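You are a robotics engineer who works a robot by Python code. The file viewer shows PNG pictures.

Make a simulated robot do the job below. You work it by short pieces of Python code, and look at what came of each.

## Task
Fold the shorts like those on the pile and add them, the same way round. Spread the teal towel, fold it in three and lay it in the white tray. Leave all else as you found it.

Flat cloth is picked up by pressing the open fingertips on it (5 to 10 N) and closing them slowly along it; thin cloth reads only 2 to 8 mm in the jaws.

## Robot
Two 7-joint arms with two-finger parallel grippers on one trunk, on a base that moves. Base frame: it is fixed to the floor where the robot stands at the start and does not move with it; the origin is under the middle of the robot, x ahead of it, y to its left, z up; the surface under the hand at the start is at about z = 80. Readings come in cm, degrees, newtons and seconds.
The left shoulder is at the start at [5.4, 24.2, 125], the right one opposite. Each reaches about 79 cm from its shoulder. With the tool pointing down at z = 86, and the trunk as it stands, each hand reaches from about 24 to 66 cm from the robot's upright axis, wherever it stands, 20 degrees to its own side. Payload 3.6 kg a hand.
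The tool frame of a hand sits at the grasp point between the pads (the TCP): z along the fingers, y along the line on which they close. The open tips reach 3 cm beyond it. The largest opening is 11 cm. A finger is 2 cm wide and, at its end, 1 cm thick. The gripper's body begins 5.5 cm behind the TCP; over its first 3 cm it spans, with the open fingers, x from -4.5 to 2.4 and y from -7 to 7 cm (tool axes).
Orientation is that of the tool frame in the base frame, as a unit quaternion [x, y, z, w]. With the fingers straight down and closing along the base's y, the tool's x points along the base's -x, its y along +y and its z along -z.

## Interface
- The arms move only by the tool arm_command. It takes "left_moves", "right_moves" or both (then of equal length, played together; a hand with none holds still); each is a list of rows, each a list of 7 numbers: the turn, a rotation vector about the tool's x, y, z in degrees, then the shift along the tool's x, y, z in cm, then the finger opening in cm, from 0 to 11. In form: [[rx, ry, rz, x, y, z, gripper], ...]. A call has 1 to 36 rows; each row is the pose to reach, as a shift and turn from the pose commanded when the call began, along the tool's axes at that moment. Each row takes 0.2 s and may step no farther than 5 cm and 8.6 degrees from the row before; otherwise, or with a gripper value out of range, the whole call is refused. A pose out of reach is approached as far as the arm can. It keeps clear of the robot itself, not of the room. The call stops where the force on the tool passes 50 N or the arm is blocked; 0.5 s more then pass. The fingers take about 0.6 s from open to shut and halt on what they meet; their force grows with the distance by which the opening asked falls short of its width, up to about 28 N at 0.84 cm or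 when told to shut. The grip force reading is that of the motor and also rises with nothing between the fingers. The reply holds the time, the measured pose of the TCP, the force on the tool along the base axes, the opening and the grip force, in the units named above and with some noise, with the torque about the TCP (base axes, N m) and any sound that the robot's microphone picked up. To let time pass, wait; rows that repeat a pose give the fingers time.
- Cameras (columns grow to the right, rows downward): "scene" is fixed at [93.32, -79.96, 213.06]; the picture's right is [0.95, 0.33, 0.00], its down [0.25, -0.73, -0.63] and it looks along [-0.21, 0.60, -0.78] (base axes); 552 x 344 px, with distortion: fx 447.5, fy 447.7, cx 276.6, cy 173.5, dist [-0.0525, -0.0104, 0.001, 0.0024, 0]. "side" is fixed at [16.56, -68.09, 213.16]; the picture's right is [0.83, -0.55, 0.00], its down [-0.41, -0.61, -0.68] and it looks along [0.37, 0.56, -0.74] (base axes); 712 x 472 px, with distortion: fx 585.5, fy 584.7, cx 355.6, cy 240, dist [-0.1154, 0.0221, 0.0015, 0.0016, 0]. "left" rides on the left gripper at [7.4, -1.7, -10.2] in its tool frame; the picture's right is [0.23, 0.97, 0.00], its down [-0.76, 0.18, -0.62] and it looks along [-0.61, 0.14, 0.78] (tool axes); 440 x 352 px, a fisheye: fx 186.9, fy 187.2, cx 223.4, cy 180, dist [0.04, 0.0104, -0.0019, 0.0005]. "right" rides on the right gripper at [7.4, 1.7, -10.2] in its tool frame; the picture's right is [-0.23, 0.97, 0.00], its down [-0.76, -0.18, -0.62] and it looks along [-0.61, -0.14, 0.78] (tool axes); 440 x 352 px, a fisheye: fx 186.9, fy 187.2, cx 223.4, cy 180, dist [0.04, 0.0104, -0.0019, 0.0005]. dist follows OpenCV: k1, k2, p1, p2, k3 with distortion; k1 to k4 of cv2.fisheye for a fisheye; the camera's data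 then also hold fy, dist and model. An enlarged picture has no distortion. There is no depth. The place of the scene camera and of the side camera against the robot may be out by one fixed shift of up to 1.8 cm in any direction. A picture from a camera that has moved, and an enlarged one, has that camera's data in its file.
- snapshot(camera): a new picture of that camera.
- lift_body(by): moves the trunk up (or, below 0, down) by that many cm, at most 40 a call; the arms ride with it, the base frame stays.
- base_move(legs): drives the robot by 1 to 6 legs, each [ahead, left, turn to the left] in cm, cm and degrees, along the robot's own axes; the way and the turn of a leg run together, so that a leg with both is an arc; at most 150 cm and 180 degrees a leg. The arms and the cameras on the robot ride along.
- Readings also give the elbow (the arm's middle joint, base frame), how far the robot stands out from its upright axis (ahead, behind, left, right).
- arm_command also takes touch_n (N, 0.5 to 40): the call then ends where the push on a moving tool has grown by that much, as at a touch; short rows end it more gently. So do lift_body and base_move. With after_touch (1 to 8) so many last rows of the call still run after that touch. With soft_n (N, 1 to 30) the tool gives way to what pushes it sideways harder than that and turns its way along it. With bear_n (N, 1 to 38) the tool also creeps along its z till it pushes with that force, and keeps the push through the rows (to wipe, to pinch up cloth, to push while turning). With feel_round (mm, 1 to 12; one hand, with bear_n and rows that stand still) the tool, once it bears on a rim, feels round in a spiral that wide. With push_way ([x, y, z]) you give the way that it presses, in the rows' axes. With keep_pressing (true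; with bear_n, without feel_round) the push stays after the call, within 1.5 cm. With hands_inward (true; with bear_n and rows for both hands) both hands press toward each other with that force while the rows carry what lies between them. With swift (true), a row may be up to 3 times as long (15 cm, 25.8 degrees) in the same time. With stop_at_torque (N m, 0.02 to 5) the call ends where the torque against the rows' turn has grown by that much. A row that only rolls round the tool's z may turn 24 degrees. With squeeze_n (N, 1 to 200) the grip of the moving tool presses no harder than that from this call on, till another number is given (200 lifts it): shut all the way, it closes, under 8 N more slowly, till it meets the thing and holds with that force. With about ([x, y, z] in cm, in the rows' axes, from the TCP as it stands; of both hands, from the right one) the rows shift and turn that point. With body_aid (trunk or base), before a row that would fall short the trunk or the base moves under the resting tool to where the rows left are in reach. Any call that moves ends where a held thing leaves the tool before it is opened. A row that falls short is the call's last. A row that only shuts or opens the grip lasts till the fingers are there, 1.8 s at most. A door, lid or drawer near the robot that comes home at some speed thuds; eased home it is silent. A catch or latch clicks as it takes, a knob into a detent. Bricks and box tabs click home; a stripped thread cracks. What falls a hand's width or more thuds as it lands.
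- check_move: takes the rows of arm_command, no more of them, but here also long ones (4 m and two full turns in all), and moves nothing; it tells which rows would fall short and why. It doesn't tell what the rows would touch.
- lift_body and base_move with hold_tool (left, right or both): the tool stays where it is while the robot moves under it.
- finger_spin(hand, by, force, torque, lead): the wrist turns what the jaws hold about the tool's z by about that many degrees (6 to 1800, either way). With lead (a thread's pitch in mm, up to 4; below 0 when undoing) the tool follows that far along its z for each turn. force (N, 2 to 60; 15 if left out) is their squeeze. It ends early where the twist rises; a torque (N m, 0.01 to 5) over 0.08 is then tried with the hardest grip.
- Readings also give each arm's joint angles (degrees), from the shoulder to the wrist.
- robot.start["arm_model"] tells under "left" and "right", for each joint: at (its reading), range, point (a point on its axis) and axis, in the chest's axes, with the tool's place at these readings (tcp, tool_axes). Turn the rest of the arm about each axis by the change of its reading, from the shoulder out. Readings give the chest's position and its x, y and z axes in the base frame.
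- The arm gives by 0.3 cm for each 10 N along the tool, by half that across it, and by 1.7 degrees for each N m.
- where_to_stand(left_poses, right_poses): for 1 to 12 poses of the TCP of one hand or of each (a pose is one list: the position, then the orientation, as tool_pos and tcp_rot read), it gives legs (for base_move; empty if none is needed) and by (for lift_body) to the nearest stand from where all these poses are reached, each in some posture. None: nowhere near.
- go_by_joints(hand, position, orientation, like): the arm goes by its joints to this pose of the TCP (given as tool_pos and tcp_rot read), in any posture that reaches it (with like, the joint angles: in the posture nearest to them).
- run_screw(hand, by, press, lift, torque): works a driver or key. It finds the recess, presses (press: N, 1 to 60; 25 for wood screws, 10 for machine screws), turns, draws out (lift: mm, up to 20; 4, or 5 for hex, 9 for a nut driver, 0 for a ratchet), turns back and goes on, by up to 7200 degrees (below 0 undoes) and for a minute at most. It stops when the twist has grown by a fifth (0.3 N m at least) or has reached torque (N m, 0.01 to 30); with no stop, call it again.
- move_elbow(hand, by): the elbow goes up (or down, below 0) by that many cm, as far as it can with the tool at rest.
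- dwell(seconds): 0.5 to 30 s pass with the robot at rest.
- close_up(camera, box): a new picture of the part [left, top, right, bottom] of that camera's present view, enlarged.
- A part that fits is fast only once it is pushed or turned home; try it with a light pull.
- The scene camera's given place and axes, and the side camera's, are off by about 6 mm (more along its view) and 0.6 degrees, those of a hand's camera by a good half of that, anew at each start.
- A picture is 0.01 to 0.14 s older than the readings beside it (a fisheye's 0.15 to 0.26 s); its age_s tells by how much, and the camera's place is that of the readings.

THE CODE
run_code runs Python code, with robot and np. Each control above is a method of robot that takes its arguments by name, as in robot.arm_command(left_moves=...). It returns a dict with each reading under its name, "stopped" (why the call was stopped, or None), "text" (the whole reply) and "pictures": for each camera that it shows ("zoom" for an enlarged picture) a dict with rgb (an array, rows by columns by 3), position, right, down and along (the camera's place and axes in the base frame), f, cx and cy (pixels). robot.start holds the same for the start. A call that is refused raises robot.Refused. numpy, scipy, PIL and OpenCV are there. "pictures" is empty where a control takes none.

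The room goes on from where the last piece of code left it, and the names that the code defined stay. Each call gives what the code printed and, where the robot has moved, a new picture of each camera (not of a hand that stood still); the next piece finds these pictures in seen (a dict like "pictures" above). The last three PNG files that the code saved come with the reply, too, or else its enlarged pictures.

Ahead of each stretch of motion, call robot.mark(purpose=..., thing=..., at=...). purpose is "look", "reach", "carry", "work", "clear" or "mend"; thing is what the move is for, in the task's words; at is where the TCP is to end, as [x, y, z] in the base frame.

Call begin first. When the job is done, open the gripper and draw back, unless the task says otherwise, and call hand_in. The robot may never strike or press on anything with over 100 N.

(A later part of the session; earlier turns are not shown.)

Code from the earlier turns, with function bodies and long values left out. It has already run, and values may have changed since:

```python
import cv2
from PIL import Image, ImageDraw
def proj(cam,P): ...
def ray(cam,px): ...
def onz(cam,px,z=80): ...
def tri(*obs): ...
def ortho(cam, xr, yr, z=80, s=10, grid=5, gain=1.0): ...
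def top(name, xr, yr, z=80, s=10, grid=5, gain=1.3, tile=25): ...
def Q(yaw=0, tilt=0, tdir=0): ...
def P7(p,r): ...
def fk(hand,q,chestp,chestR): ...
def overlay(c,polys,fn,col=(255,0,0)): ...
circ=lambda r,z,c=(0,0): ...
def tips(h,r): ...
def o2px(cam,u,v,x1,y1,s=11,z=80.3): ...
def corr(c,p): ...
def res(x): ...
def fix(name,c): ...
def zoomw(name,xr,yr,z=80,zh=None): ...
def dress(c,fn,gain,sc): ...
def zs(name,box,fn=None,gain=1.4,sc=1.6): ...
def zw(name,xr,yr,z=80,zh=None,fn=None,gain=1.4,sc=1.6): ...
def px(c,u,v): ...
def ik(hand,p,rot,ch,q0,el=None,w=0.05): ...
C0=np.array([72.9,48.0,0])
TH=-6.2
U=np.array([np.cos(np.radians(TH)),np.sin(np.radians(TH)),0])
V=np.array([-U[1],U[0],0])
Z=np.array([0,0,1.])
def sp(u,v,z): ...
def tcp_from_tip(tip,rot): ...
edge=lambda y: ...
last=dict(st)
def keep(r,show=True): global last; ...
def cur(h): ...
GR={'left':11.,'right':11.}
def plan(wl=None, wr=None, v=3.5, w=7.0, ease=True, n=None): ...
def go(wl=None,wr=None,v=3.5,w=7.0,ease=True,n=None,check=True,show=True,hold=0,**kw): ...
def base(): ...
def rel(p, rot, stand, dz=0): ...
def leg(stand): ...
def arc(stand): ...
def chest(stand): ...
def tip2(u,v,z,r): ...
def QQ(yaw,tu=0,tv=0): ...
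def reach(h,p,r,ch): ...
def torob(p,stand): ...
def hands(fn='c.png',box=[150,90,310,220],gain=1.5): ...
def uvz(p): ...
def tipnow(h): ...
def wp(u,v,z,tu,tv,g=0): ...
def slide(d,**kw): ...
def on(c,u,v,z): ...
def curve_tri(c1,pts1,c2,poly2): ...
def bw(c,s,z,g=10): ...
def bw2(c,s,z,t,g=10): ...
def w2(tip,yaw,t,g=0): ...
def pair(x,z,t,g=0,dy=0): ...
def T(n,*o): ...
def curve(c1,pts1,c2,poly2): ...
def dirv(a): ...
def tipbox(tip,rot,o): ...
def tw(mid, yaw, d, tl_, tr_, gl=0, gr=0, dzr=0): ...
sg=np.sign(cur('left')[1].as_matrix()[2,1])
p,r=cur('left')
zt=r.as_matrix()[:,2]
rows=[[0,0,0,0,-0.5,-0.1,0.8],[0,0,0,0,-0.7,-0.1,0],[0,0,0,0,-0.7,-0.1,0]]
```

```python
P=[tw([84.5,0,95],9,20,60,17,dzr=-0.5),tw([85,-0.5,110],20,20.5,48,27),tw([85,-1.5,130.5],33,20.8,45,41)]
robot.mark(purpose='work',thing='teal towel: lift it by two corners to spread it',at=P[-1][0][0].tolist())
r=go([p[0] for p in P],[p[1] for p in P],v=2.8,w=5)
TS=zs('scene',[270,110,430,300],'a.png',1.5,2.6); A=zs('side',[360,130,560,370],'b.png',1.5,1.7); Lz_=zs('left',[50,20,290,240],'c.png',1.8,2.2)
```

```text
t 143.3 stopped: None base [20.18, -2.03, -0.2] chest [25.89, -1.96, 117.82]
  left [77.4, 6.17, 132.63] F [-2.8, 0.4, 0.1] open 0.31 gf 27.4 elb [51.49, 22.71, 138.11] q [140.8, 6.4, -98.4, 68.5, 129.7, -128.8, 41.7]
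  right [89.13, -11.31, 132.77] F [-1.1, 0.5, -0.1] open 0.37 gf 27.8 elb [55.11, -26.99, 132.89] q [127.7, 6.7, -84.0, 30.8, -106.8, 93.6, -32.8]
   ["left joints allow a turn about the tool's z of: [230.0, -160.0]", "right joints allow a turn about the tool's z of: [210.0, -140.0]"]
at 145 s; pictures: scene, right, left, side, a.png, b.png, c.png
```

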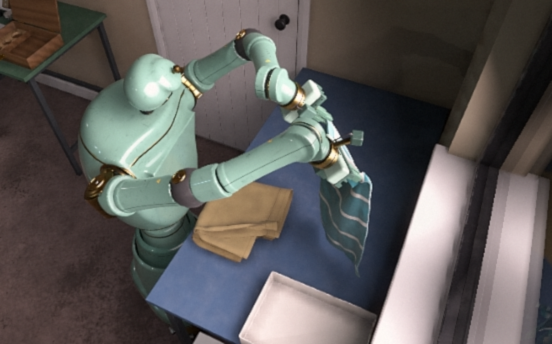

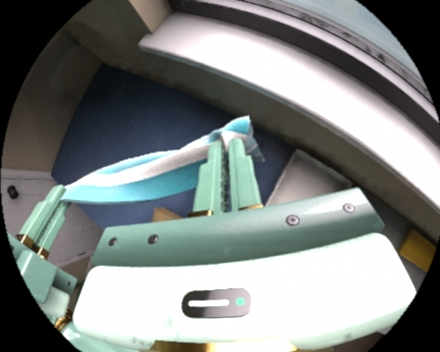

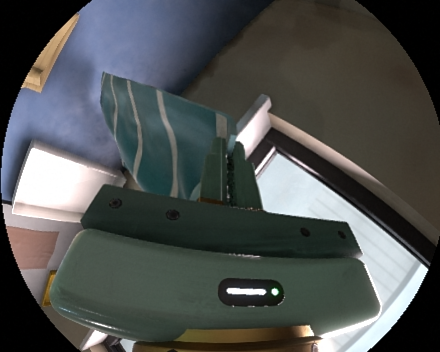

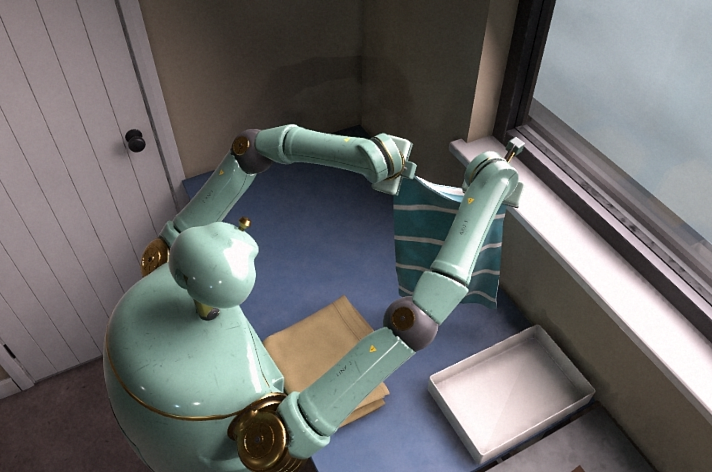

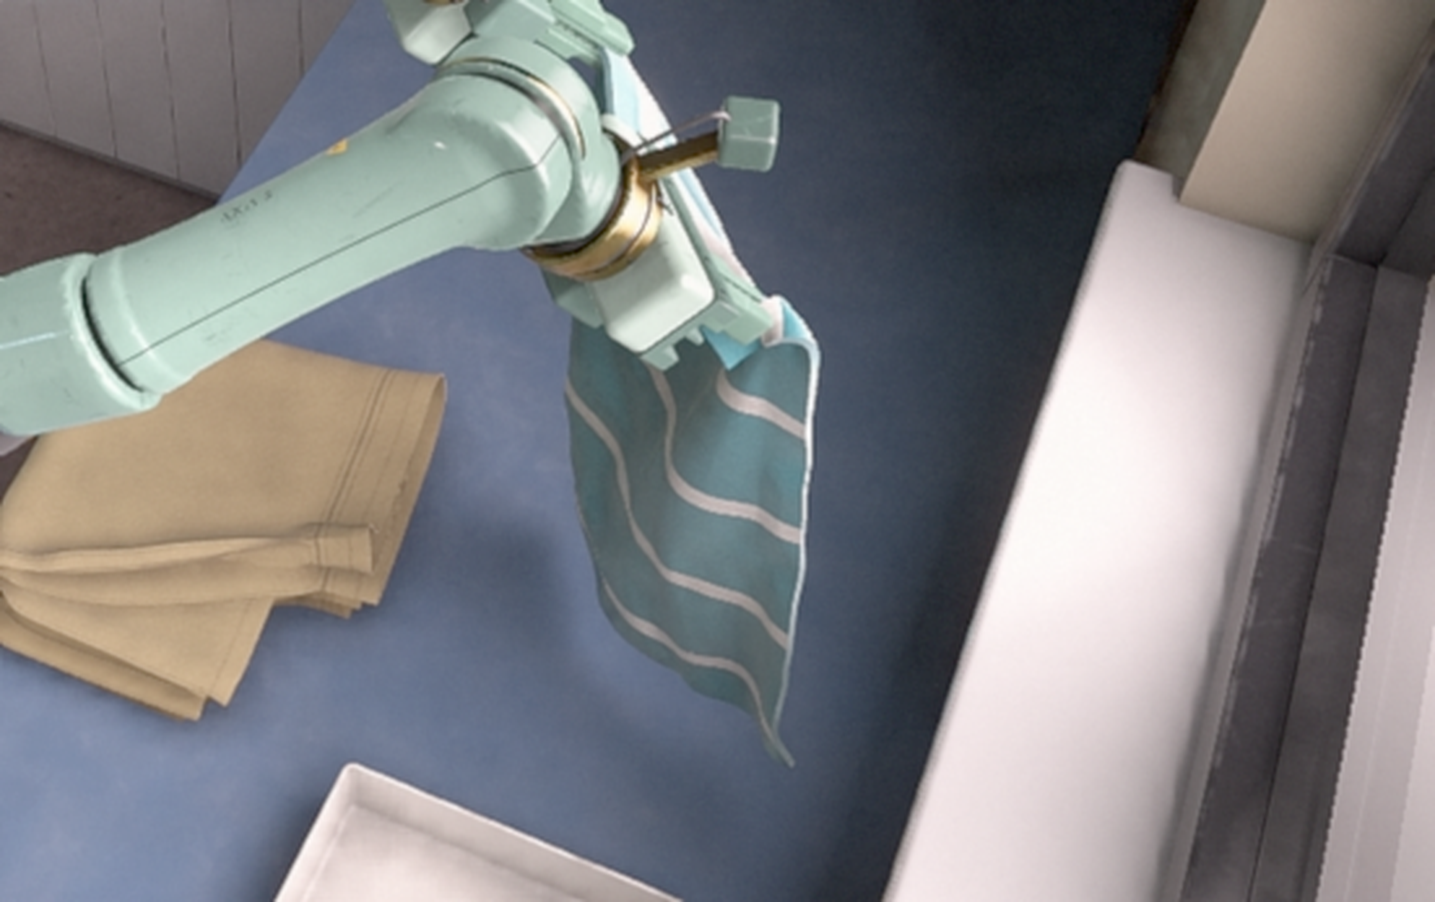

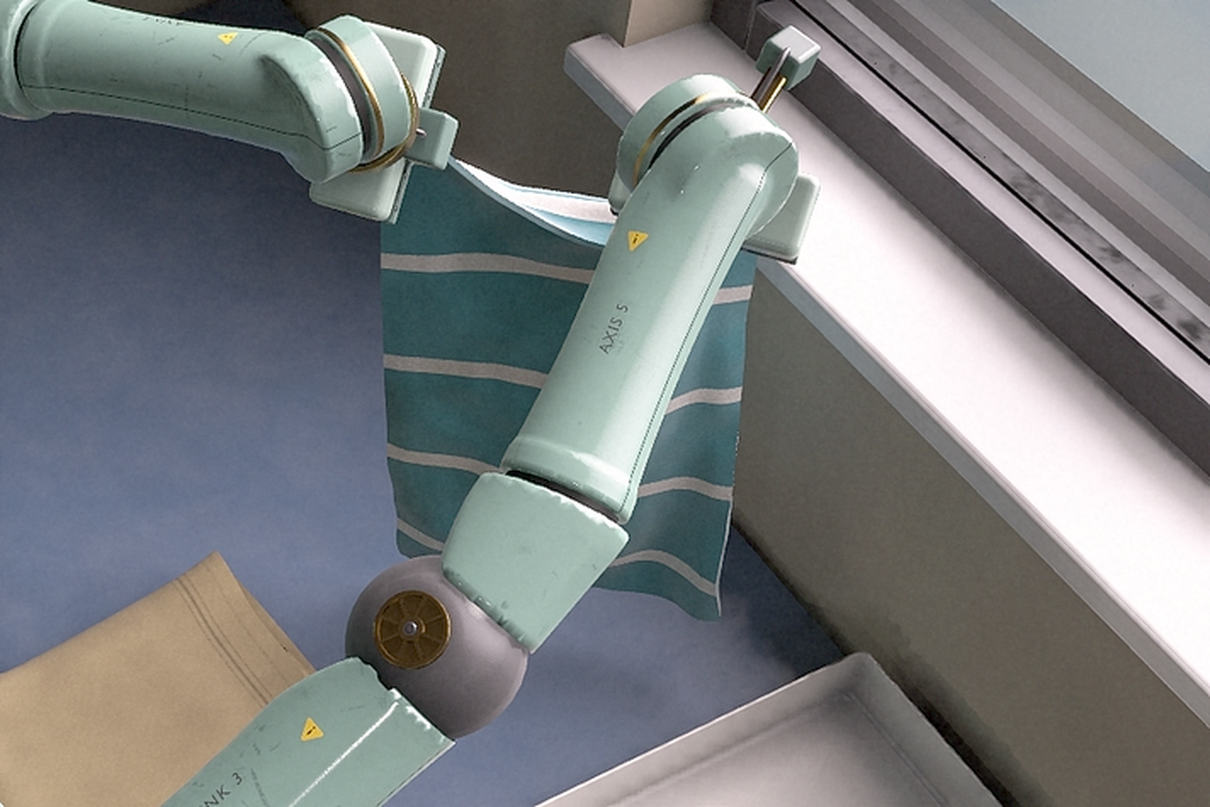

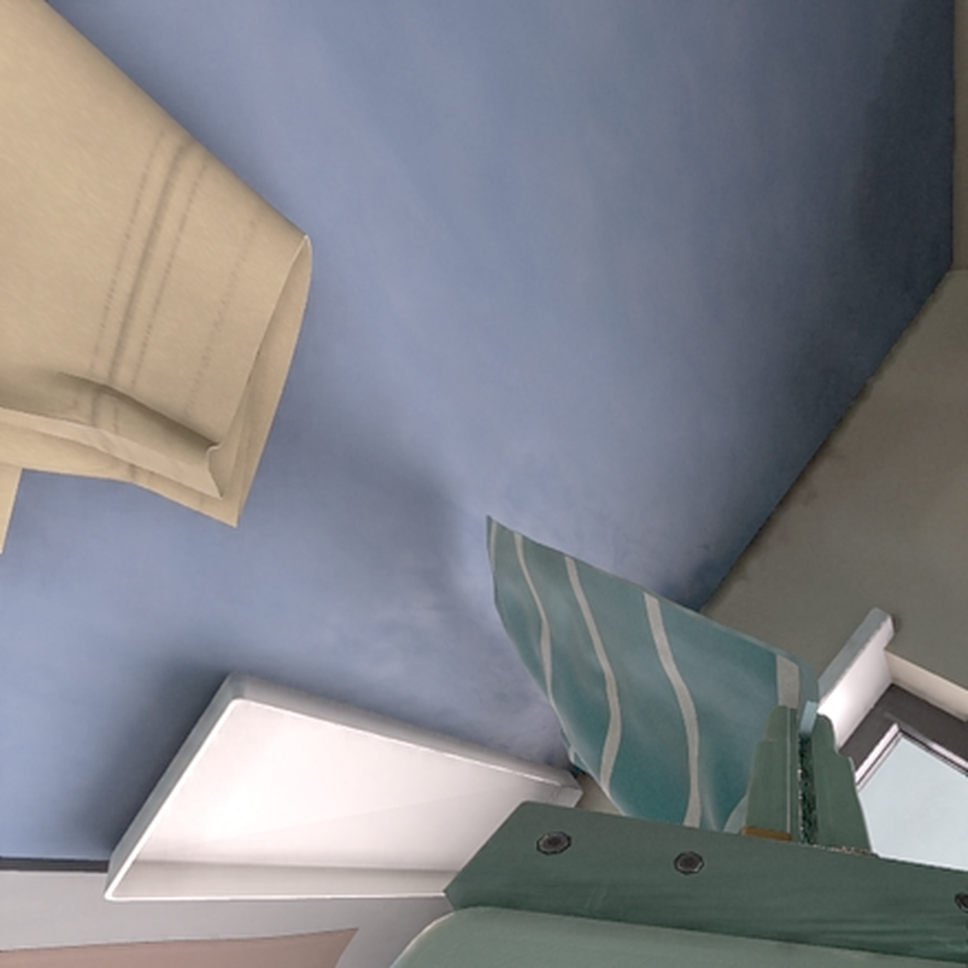

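```python
BR=T('bottom right',(TS,793,765),(A,720,620)); BL=T('bottom left',(A,398,552),(Lz_,487,516))
for a,b in [((380,262),(650,595)),((383,362),(570,558)),((388,451),(518,532))]: T('stripe',(A,*a),(Lz_,*b))
print(np.linalg.norm(BR-BL),tipnow('left'),tipnow('right'))
YT=TH+90
def stand_uv(u,v,h): p=sp(u,v,0); return (p[0],p[1],h)
def test(stand,poses,q0=None):
    ch=chest(stand); q={h:np.array(last[h+'_joint angles']) for h in('left','right')} if q0 is None else dict(q0)
    for P in poses:
        s=''
        for h,(p,r,_) in zip(('left','right'),P):
            q[h],e,pts=ik(h,p,r,ch,q[h]); s+=f' | {h} d{reach(h,p,r,ch)} e{e:.1f} q{q[h].round(0).astype(int).tolist()} wr{torob(pts[5],stand).round(0)} el{pts[3].round(0)}'
        print(s)
    return q
um=-8.5
q=test(stand_uv(-46,-22,45),[tw(sp(um,32,128),YT,20.8,45,41),tw(sp(um,20,116),YT,20.8,45,35),tw(sp(um,8,104),YT,20.8,45,30)])
q=test(stand_uv(-47,-47,45),[tw(sp(um,8,104),YT,20.8,45,30),tw(sp(um,-8,90),YT,20.8,42,22),tw(sp(um,-18,83),YT,20.8,40,15)],q)
```

```text
bottom right [ 99.4 -10.9  85.3] [2.07 2.07]
bottom left [80.9  7.1 84.8] [0. 0.]
stripe [ 78.4   8.9 118.5] [0.1 0.1]
stripe [ 78.8   8.2 108.5] [0.06 0.06]
stripe [79.3  7.6 98.4] [0.08 0.08]
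25.807851112778547 [ 79.20346055   7.32083374 130.52688047] [ 90.78221071 -10.25045769 130.50117434]
 | left d52.0 e0.0 q[139, 10, -102, 72, 130, -129, 48] wr[ 47.   3. 144.] el[ 28.  72. 138.] | right d61.2 e0.7 q[124, -6, -81, 11, -104, 91, -45] wr[ 60. -13. 144.] el[ 62.  43. 131.]
 | left d44.1 e0.0 q[141, 2, -109, 97, 135, -120, 74] wr[ 38.  -5. 132.] el[ 31.  69. 138.] | right d48.9 e0.0 q[113, 33, -82, 83, -113, 87, -12] wr[ 53. -19. 134.] el[ 76.  28. 125.]
 | left d42.1 e0.0 q[138, -18, -112, 103, 135, -111, 94] wr[ 28. -12. 120.] el[ 38.  61. 135.] | right d38.1 e0.0 q[103, 55, -85, 113, -118, 81, -3] wr[ 45. -25. 123.] el[ 78.  16. 119.]
 | left d46.5 e0.0 q[124, 9, -120, 90, 106, -102, 60] wr[ 48.   3. 120.] el[ 28.  51. 130.] | right d59.6 e0.0 q[102, 0, -83, 28, -111, 79, -34] wr[ 65. -10. 123.] el[ 63.  18. 120.]
 | left d44.2 e0.0 q[115, -11, -127, 97, 108, -101, 89] wr[ 36.  -7. 106.] el[ 36.  44. 124.] | right d48.4 e0.0 q[89, 34, -88, 84, -124, 76, -8] wr[ 55. -19. 110.] el[ 73.   3. 113.]
 | left d46.6 e0.0 q[96, -20, -122, 90, 107, -116, 104] wr[ 29. -13. 100.] el[ 38.  39. 115.] | right d43.9 e0.0 q[83, 46, -93, 98, -128, 74, -5] wr[ 49. -24. 104.] el[ 74.  -4. 111.]
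at 145 s; pictures: none, as the robot has not moved
```

```python
ST4=stand_uv(-46,-22,50)
robot.mark(purpose='carry',thing='teal towel, to the free part of the table',at=sp(-21,33,132).tolist())
keep(robot.base_move(legs=[arc(ST4)]))
print(uvz(tipnow('left')),uvz(tipnow('right')))
TS=zs('scene',[250,0,430,170],'a.png',1.6,2.4); A=zs('side',[180,0,400,260],'b.png',1.6,1.7)
```

```text
t 156.3 stopped: None base [24.98, 31.69, 50.6] chest [28.41, 35.81, 117.79]
  left [54.69, 80.92, 132.62] F [-1.8, -2.1, 0.2] open 0.27 gf 28.0 elb [25.49, 71.32, 138.09] q [140.7, 6.3, -98.4, 68.0, 130.0, -128.8, 41.7]
  right [75.65, 78.81, 132.76] F [-0.8, -0.5, 0.0] open 0.37 gf 28.0 elb [66.49, 42.4, 132.78] q [127.6, 7.3, -83.8, 31.7, -106.7, 93.4, -32.6]
[-21.64  32.89 130.5 ] [ -0.6  32.9 130.5]
at 157 s; pictures: scene, right, left, side, a.png, b.png
```

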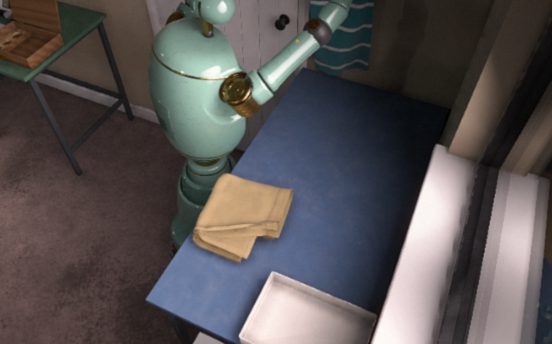

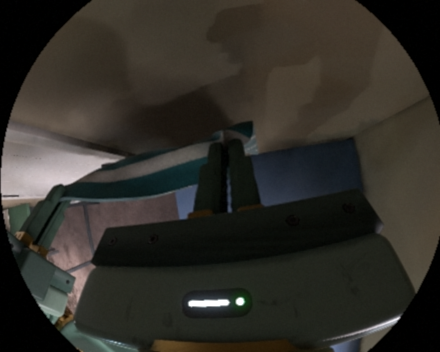

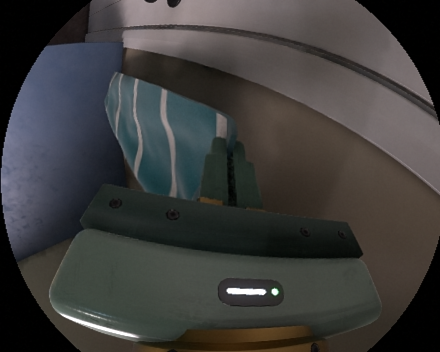

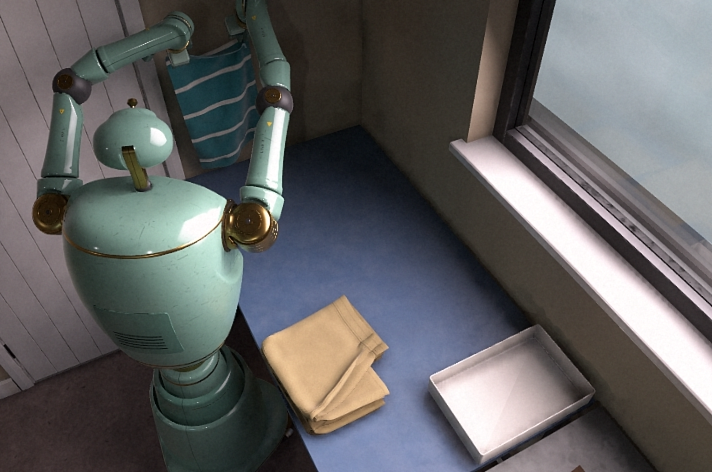

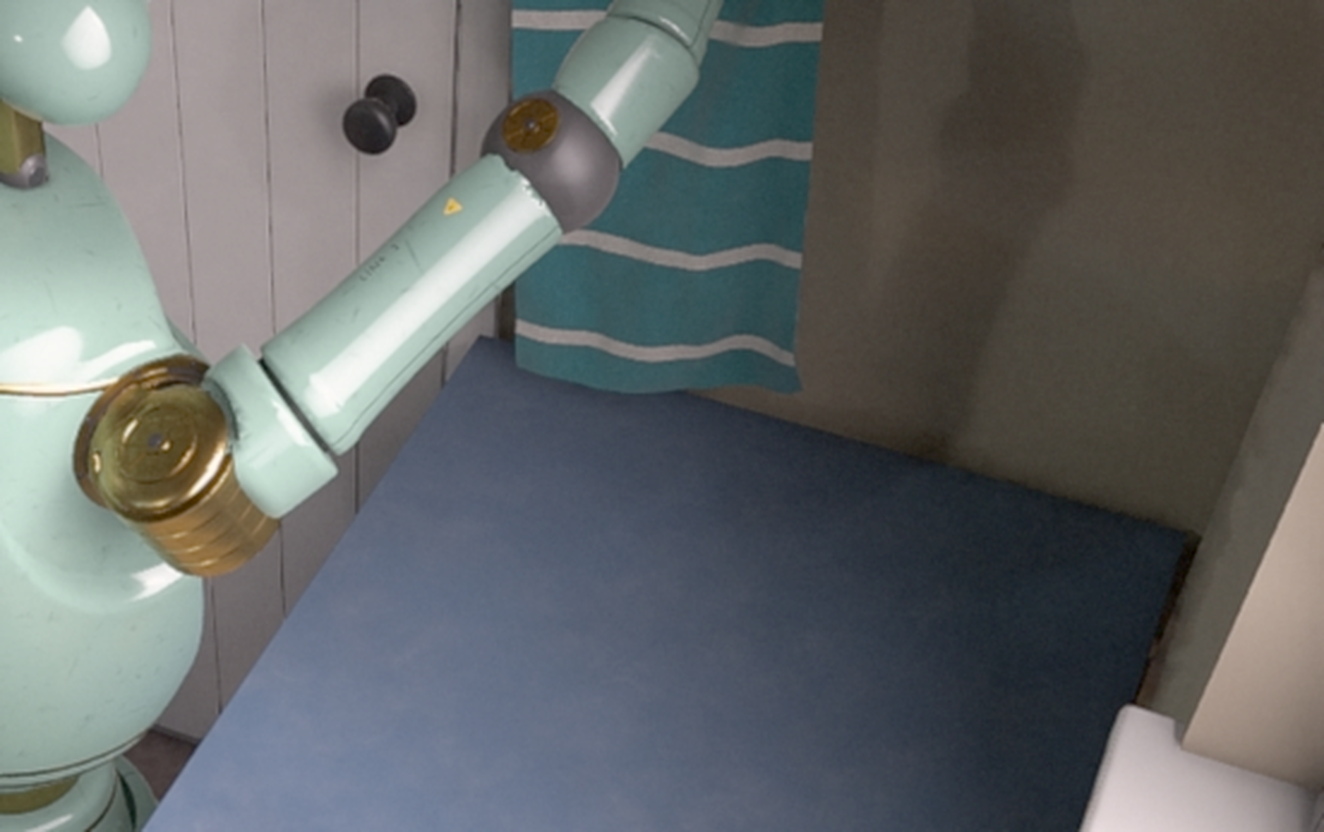

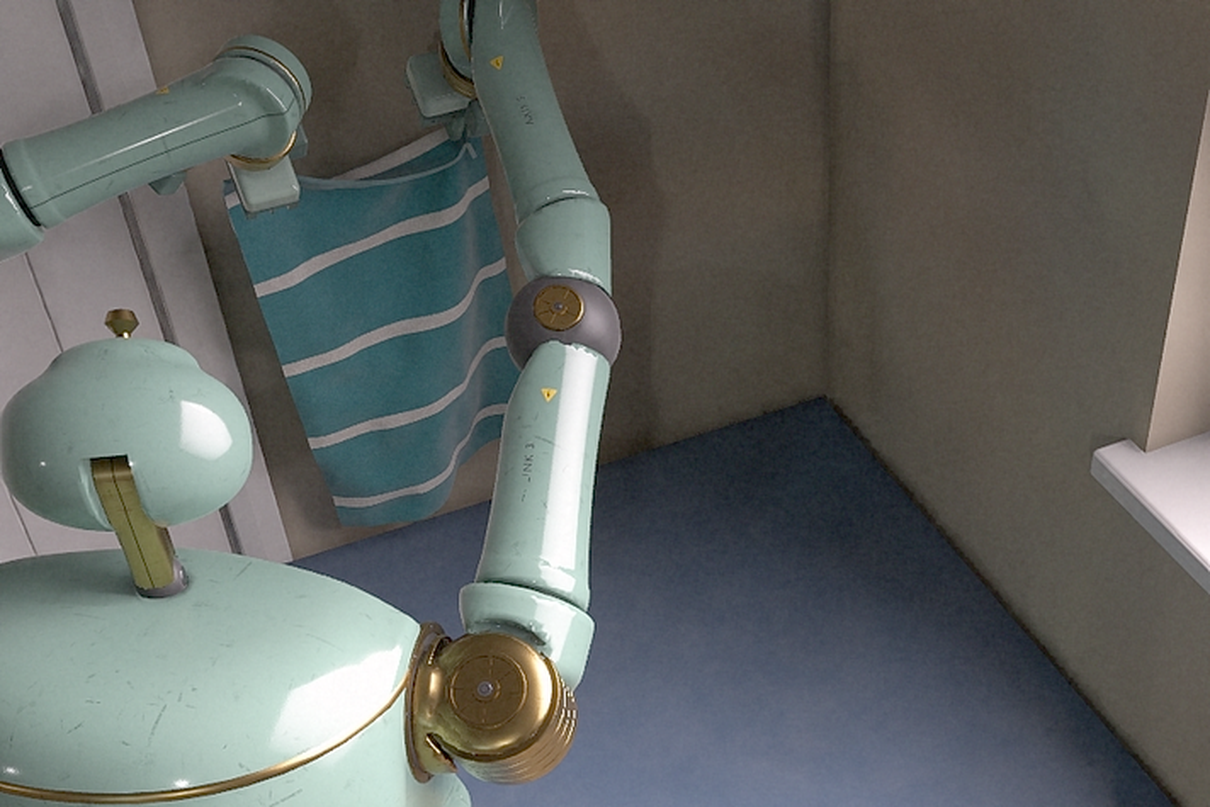

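```python
um=-9.5
P=[tw(sp(um,v,z),YT,21,45,t) for v,z,t in[(31.5,125.8,40),(27.5,123.3,39),(19,115.5,35),(8.5,104.5,30)]]
robot.mark(purpose='work',thing='teal towel: spread it on the table',at=P[-1][0][0].tolist())
r=go([p[0] for p in P],[p[1] for p in P],v=2.3,w=5)
if r and not r['stopped']:
    r=keep(robot.base_move(legs=[arc(stand_uv(-47.5,-47.5,46))],hold_tool='both'))
    print(uvz(tipnow('left')),uvz(tipnow('right')))
TS=zs('scene',[250,40,430,200],'a.png',1.6,2.4); A=zs('side',[170,130,400,320],'b.png',1.6,1.7)
```

```text
t 161.7 stopped: None base [24.99, 31.69, 50.6] chest [28.42, 35.83, 117.74]
  left [53.67, 56.42, 106.62] F [-2.2, -1.9, -0.1] open 0.27 gf 27.9 elb [35.19, 61.01, 135.42] q [140.2, -20.5, -109.0, 101.8, 134.4, -109.3, 90.3]
  right [74.65, 54.84, 107.07] F [-1.0, -0.5, 0.1] open 0.37 gf 27.7 elb [79.19, 17.18, 119.91] q [107.4, 64.6, -88.0, 120.5, -117.6, 81.6, 1.7]
   ["left joints allow a turn about the tool's z of: [300.0, -90.0]", "right joints allow a turn about the tool's z of: [200.0, -180.0]"]
t 167.5 stopped: None base [20.6, 5.7, 45.9] chest [24.45, 9.98, 117.86]
  left [54.0, 56.59, 106.61] F [-2.5, -1.9, 0.2] open 0.27 gf 27.8 elb [26.11, 51.4, 128.99] q [122.8, 11.1, -117.2, 90.1, 105.0, -104.8, 58.8]
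  right [74.88, 54.89, 107.07] F [-0.8, -0.1, 0.0] open 0.37 gf 27.9 elb [62.4, 19.0, 120.6] q [104.3, -0.5, -87.2, 26.2, -106.6, 78.8, -34.0]
[-19.71   8.63 104.5 ] [  1.24   8.55 104.47]
at 168 s; pictures: scene, right, left, side, a.png, b.png
```

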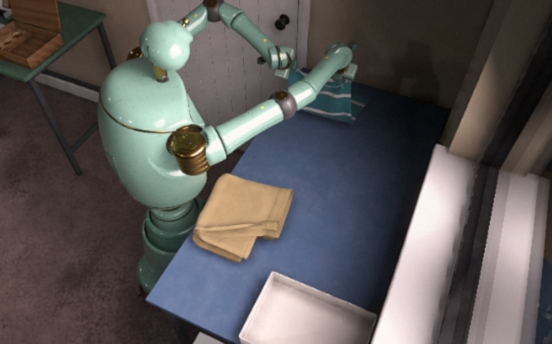

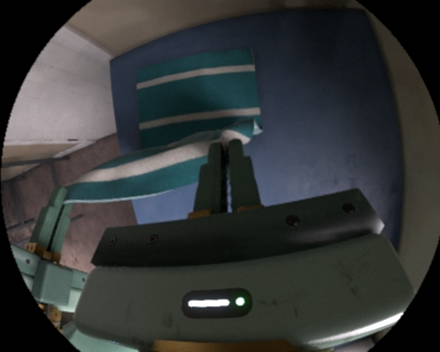

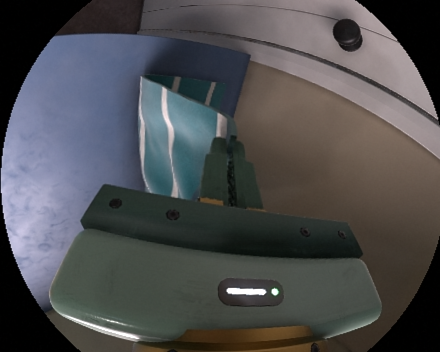

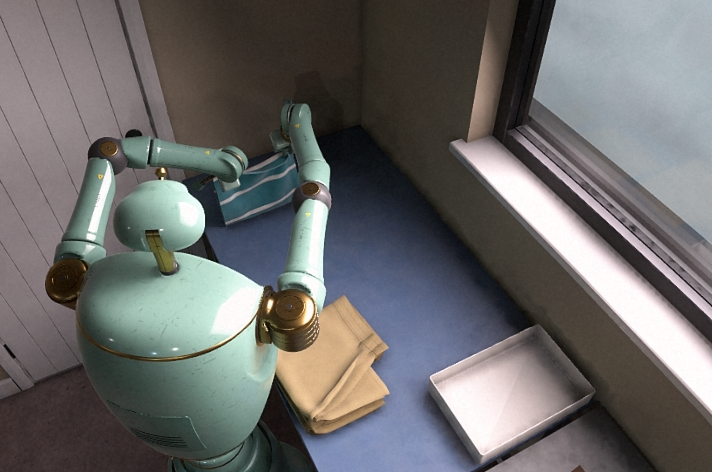

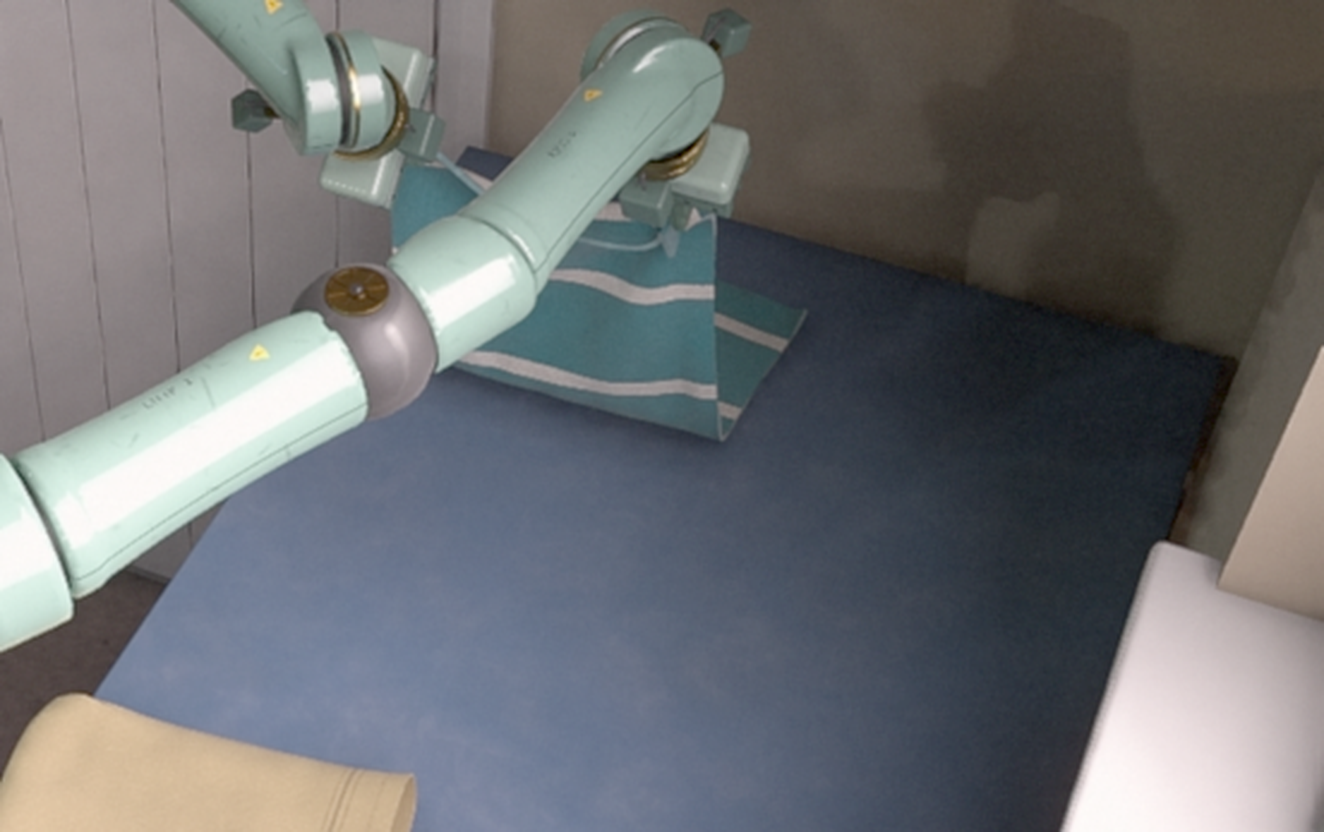

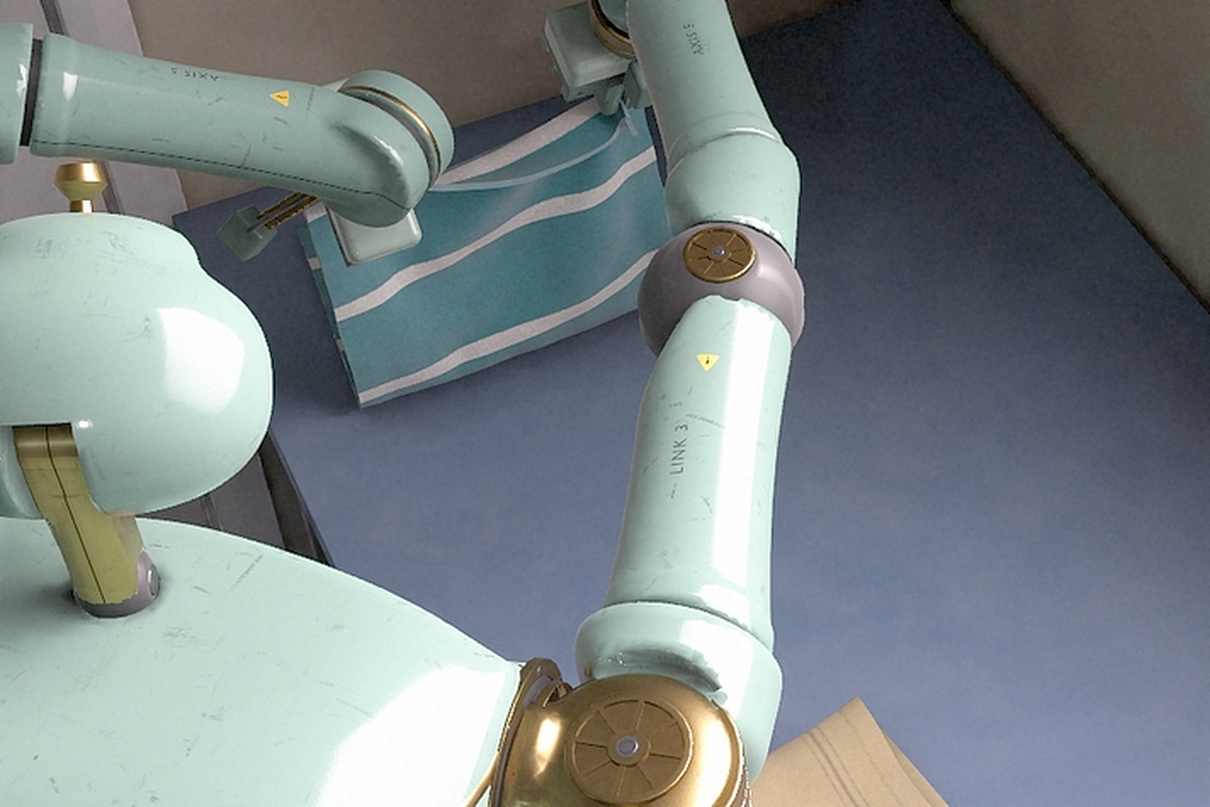

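```python
um=-9.3
P=[tw(sp(um,v,z),YT,21,tl_,t,dzr=dz) for v,z,tl_,t,dz in[(-1,95.5,44,26,0),(-10,87.5,42,20,-0.3),(-16,83.5,40,16,-1),(-19,82.3,40,15,-1.1)]]
robot.mark(purpose='work',thing='teal towel: spread it on the table',at=P[-1][0][0].tolist())
r=go([p[0] for p in P],[p[1] for p in P],v=2.0,w=5)
if r and not r['stopped']:
    robot.mark(purpose='clear',thing='teal towel',at=sp(-19,-22,92).tolist())
    keep(robot.arm_command(left_moves=[[0,0,0,0,0,0,2.0]]*2,right_moves=[[0,0,0,0,0,0,3.5]]*2),False); GR.update(left=2,right=3.5)
    a1=Q(TH,0,0); 
    wl=[tw(sp(um,-22,83.6),YT,21,36,0,gl=2)[0],(tcp_from_tip(sp(-18.5,-20,90),QQ(TH,0,15)),QQ(TH,0,15),4.5)]
    wr=[tw(sp(um,-19.5,85),YT,21,36,12,gr=3.5)[1],(tcp_from_tip(sp(2,-19,90),Q(TH-35)),Q(TH-35),4.5)]
    go(wl,wr,v=2.2)
top('scene',(45,90),(15,85),s=14,tile=40,z=80.5,gain=1.6).save('a.png')
top('side',(45,90),(15,85),s=14,tile=40,z=80.5,gain=1.6).save('b.png')
hands(box=[60,20,400,240],gain=1.4)
```

```text
t 173.3 stopped: None base [20.6, 5.71, 45.9] chest [24.41, 9.92, 117.93]
  left [50.88, 29.32, 84.65] F [-1.9, -2.0, 0.4] open 0.27 gf 28.3 elb [36.49, 40.19, 110.79] q [87.7, -17.2, -116.4, 90.6, 105.7, -129.4, 108.8]
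  right [71.94, 28.25, 84.09] F [-0.4, -0.3, 0.5] open 0.37 gf 28.1 elb [73.9, -3.9, 112.08] q [86.5, 47.2, -101.1, 99.9, -126.3, 67.4, 1.6]
   ["left joints allow a turn about the tool's z of: [290.0, -60.0]", "right joints allow a turn about the tool's z of: [200.0, -190.0]"]
t 177.4 stopped: None base [20.6, 5.71, 45.9] chest [24.45, 9.93, 117.85]
  left [52.25, 29.36, 92.85] F [-1.7, -0.8, 1.3] open 4.49 gf 0.0 elb [33.19, 46.7, 112.71] q [90.3, -3.6, -93.8, 97.8, 114.1, -123.4, 92.1]
  right [72.89, 28.88, 93.02] F [-0.7, -0.5, 0.4] open 4.39 gf 0.1 elb [73.7, 1.0, 119.61] q [105.6, 38.9, -109.7, 92.4, -111.6, 88.8, -67.1]
   ["left joints allow a turn about the tool's z of: [280.0, -90.0]", "right joints allow a turn about the tool's z of: [260.0, -100.0]"]
at 177 s; pictures: scene, right, left, side, a.png, b.png, c.png
```

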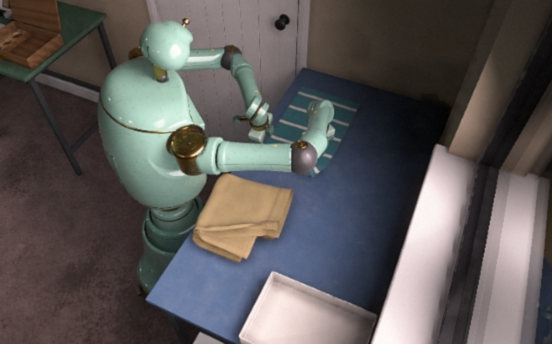

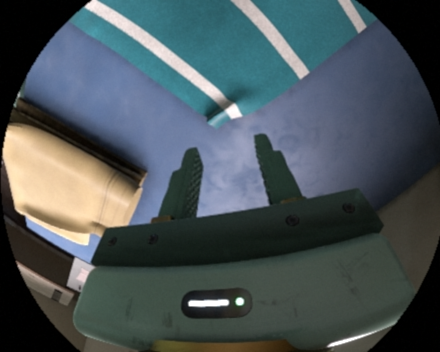

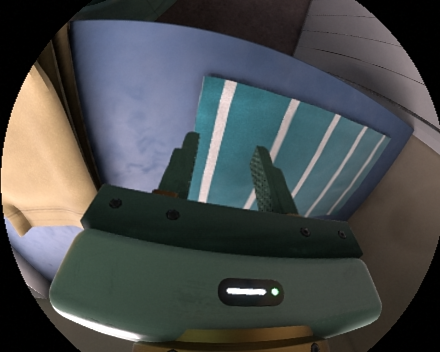

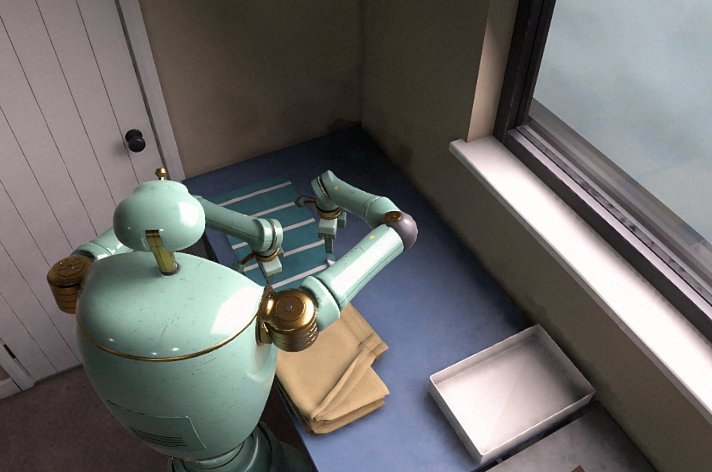

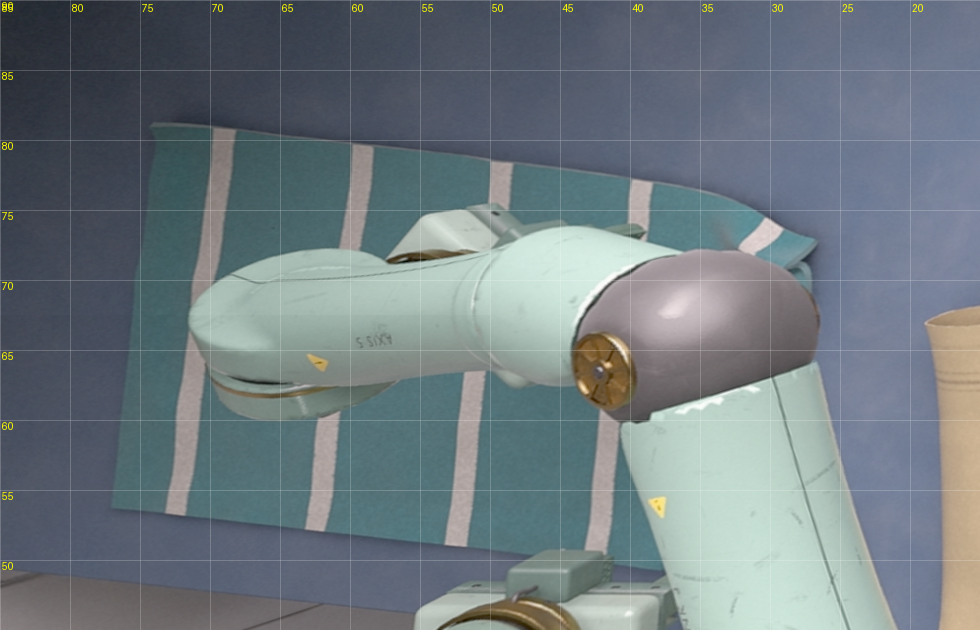

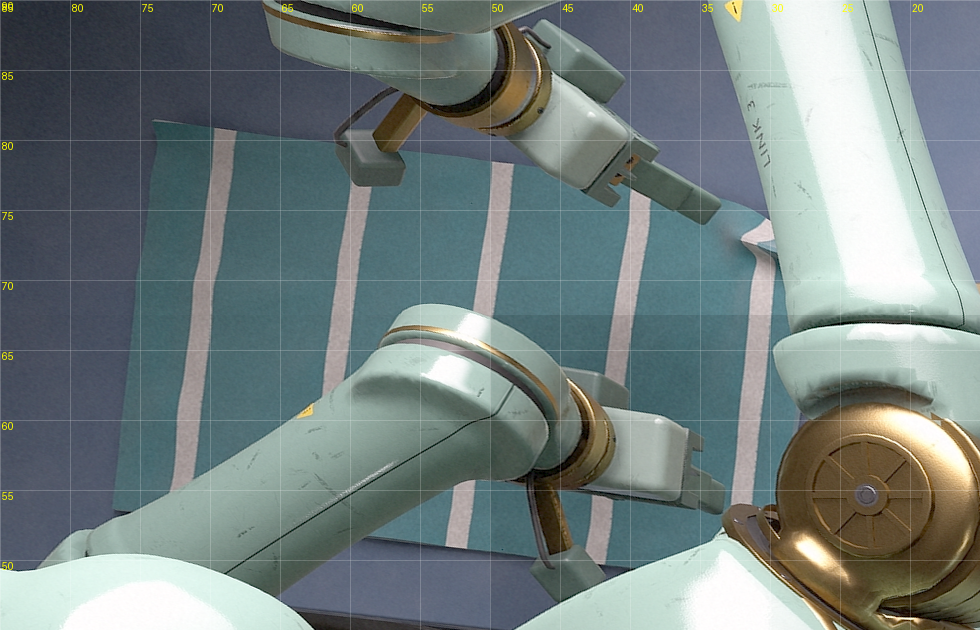

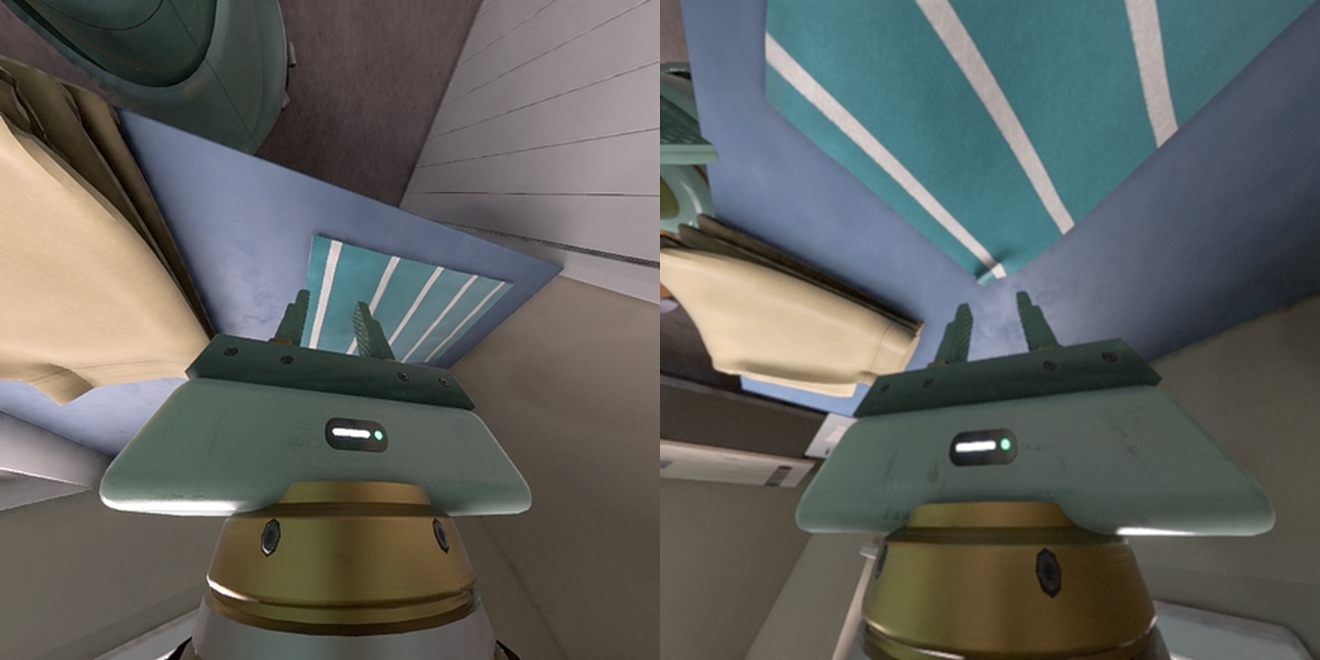

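```python
Rz_=zs('right',[185,70,275,150],'a.png',1.4,2.2); TS=zs('scene',[295,155,335,185],'b.png',1.7,1.8)
def ortho_uv(cam,ur,vr,z=80.5,s=20,gain=1.4,grid=2):
    us=np.arange(ur[1],ur[0],-1/s); vs=np.arange(vr[1],vr[0],-1/s); UU,VV=np.meshgrid(us,vs,indexing='ij')
    uv=proj(cam,C0+UU[...,None]*U+VV[...,None]*V+z*Z).astype(np.float32)
    im=Image.fromarray((255*(cv2.remap(cam['rgb'],uv[...,0],uv[...,1],cv2.INTER_CUBIC)/255.)**(1/gain)).astype(np.uint8)); d=ImageDraw.Draw(im,'RGBA')
    for x in range(int(np.ceil(ur[0]/grid)*grid),int(ur[1])+1,grid): d.line([(0,(ur[1]-x)*s),(im.width,(ur[1]-x)*s)],fill=(255,255,255,50)); d.text((2,(ur[1]-x)*s),str(x),fill=(255,255,0,255))
    for y in range(int(np.ceil(vr[0]/grid)*grid),int(vr[1])+1,grid): d.line([((vr[1]-y)*s,0),((vr[1]-y)*s,im.height)],fill=(255,255,255,50)); d.text(((vr[1]-y)*s+2,2),str(y),fill=(255,255,0,255))
    return im
def snap(n): return fix(n,robot.snapshot(camera=n)['pictures'][n])
def cat(ims,fn,vert=False):
    W=max(i.width for i in ims) if vert else sum(i.width for i in ims); H=sum(i.height for i in ims) if vert else max(i.height for i in ims)
    im=Image.new('RGB',(W,H)); o=0
    for i in ims: im.paste(i,(0,o) if vert else (o,0)); o+=i.height if vert else i.width
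    im.save(fn)
cat([ortho_uv(snap('right'),(-8,10),(-26,6),s=30),ortho_uv(snap('left'),(-28,-10),(-26,6),s=30)],'c.png',True)
for n,p in dict(farL=(81.3,74.1),nearL=(53.7,77.0)).items(): print(n,uvz([*p,80.5]))
```

```text
farL [ 5.53 26.85 80.5 ]
nearL [-22.22  26.76  80.5 ]
at 177 s; pictures: a.png, b.png, c.png
```

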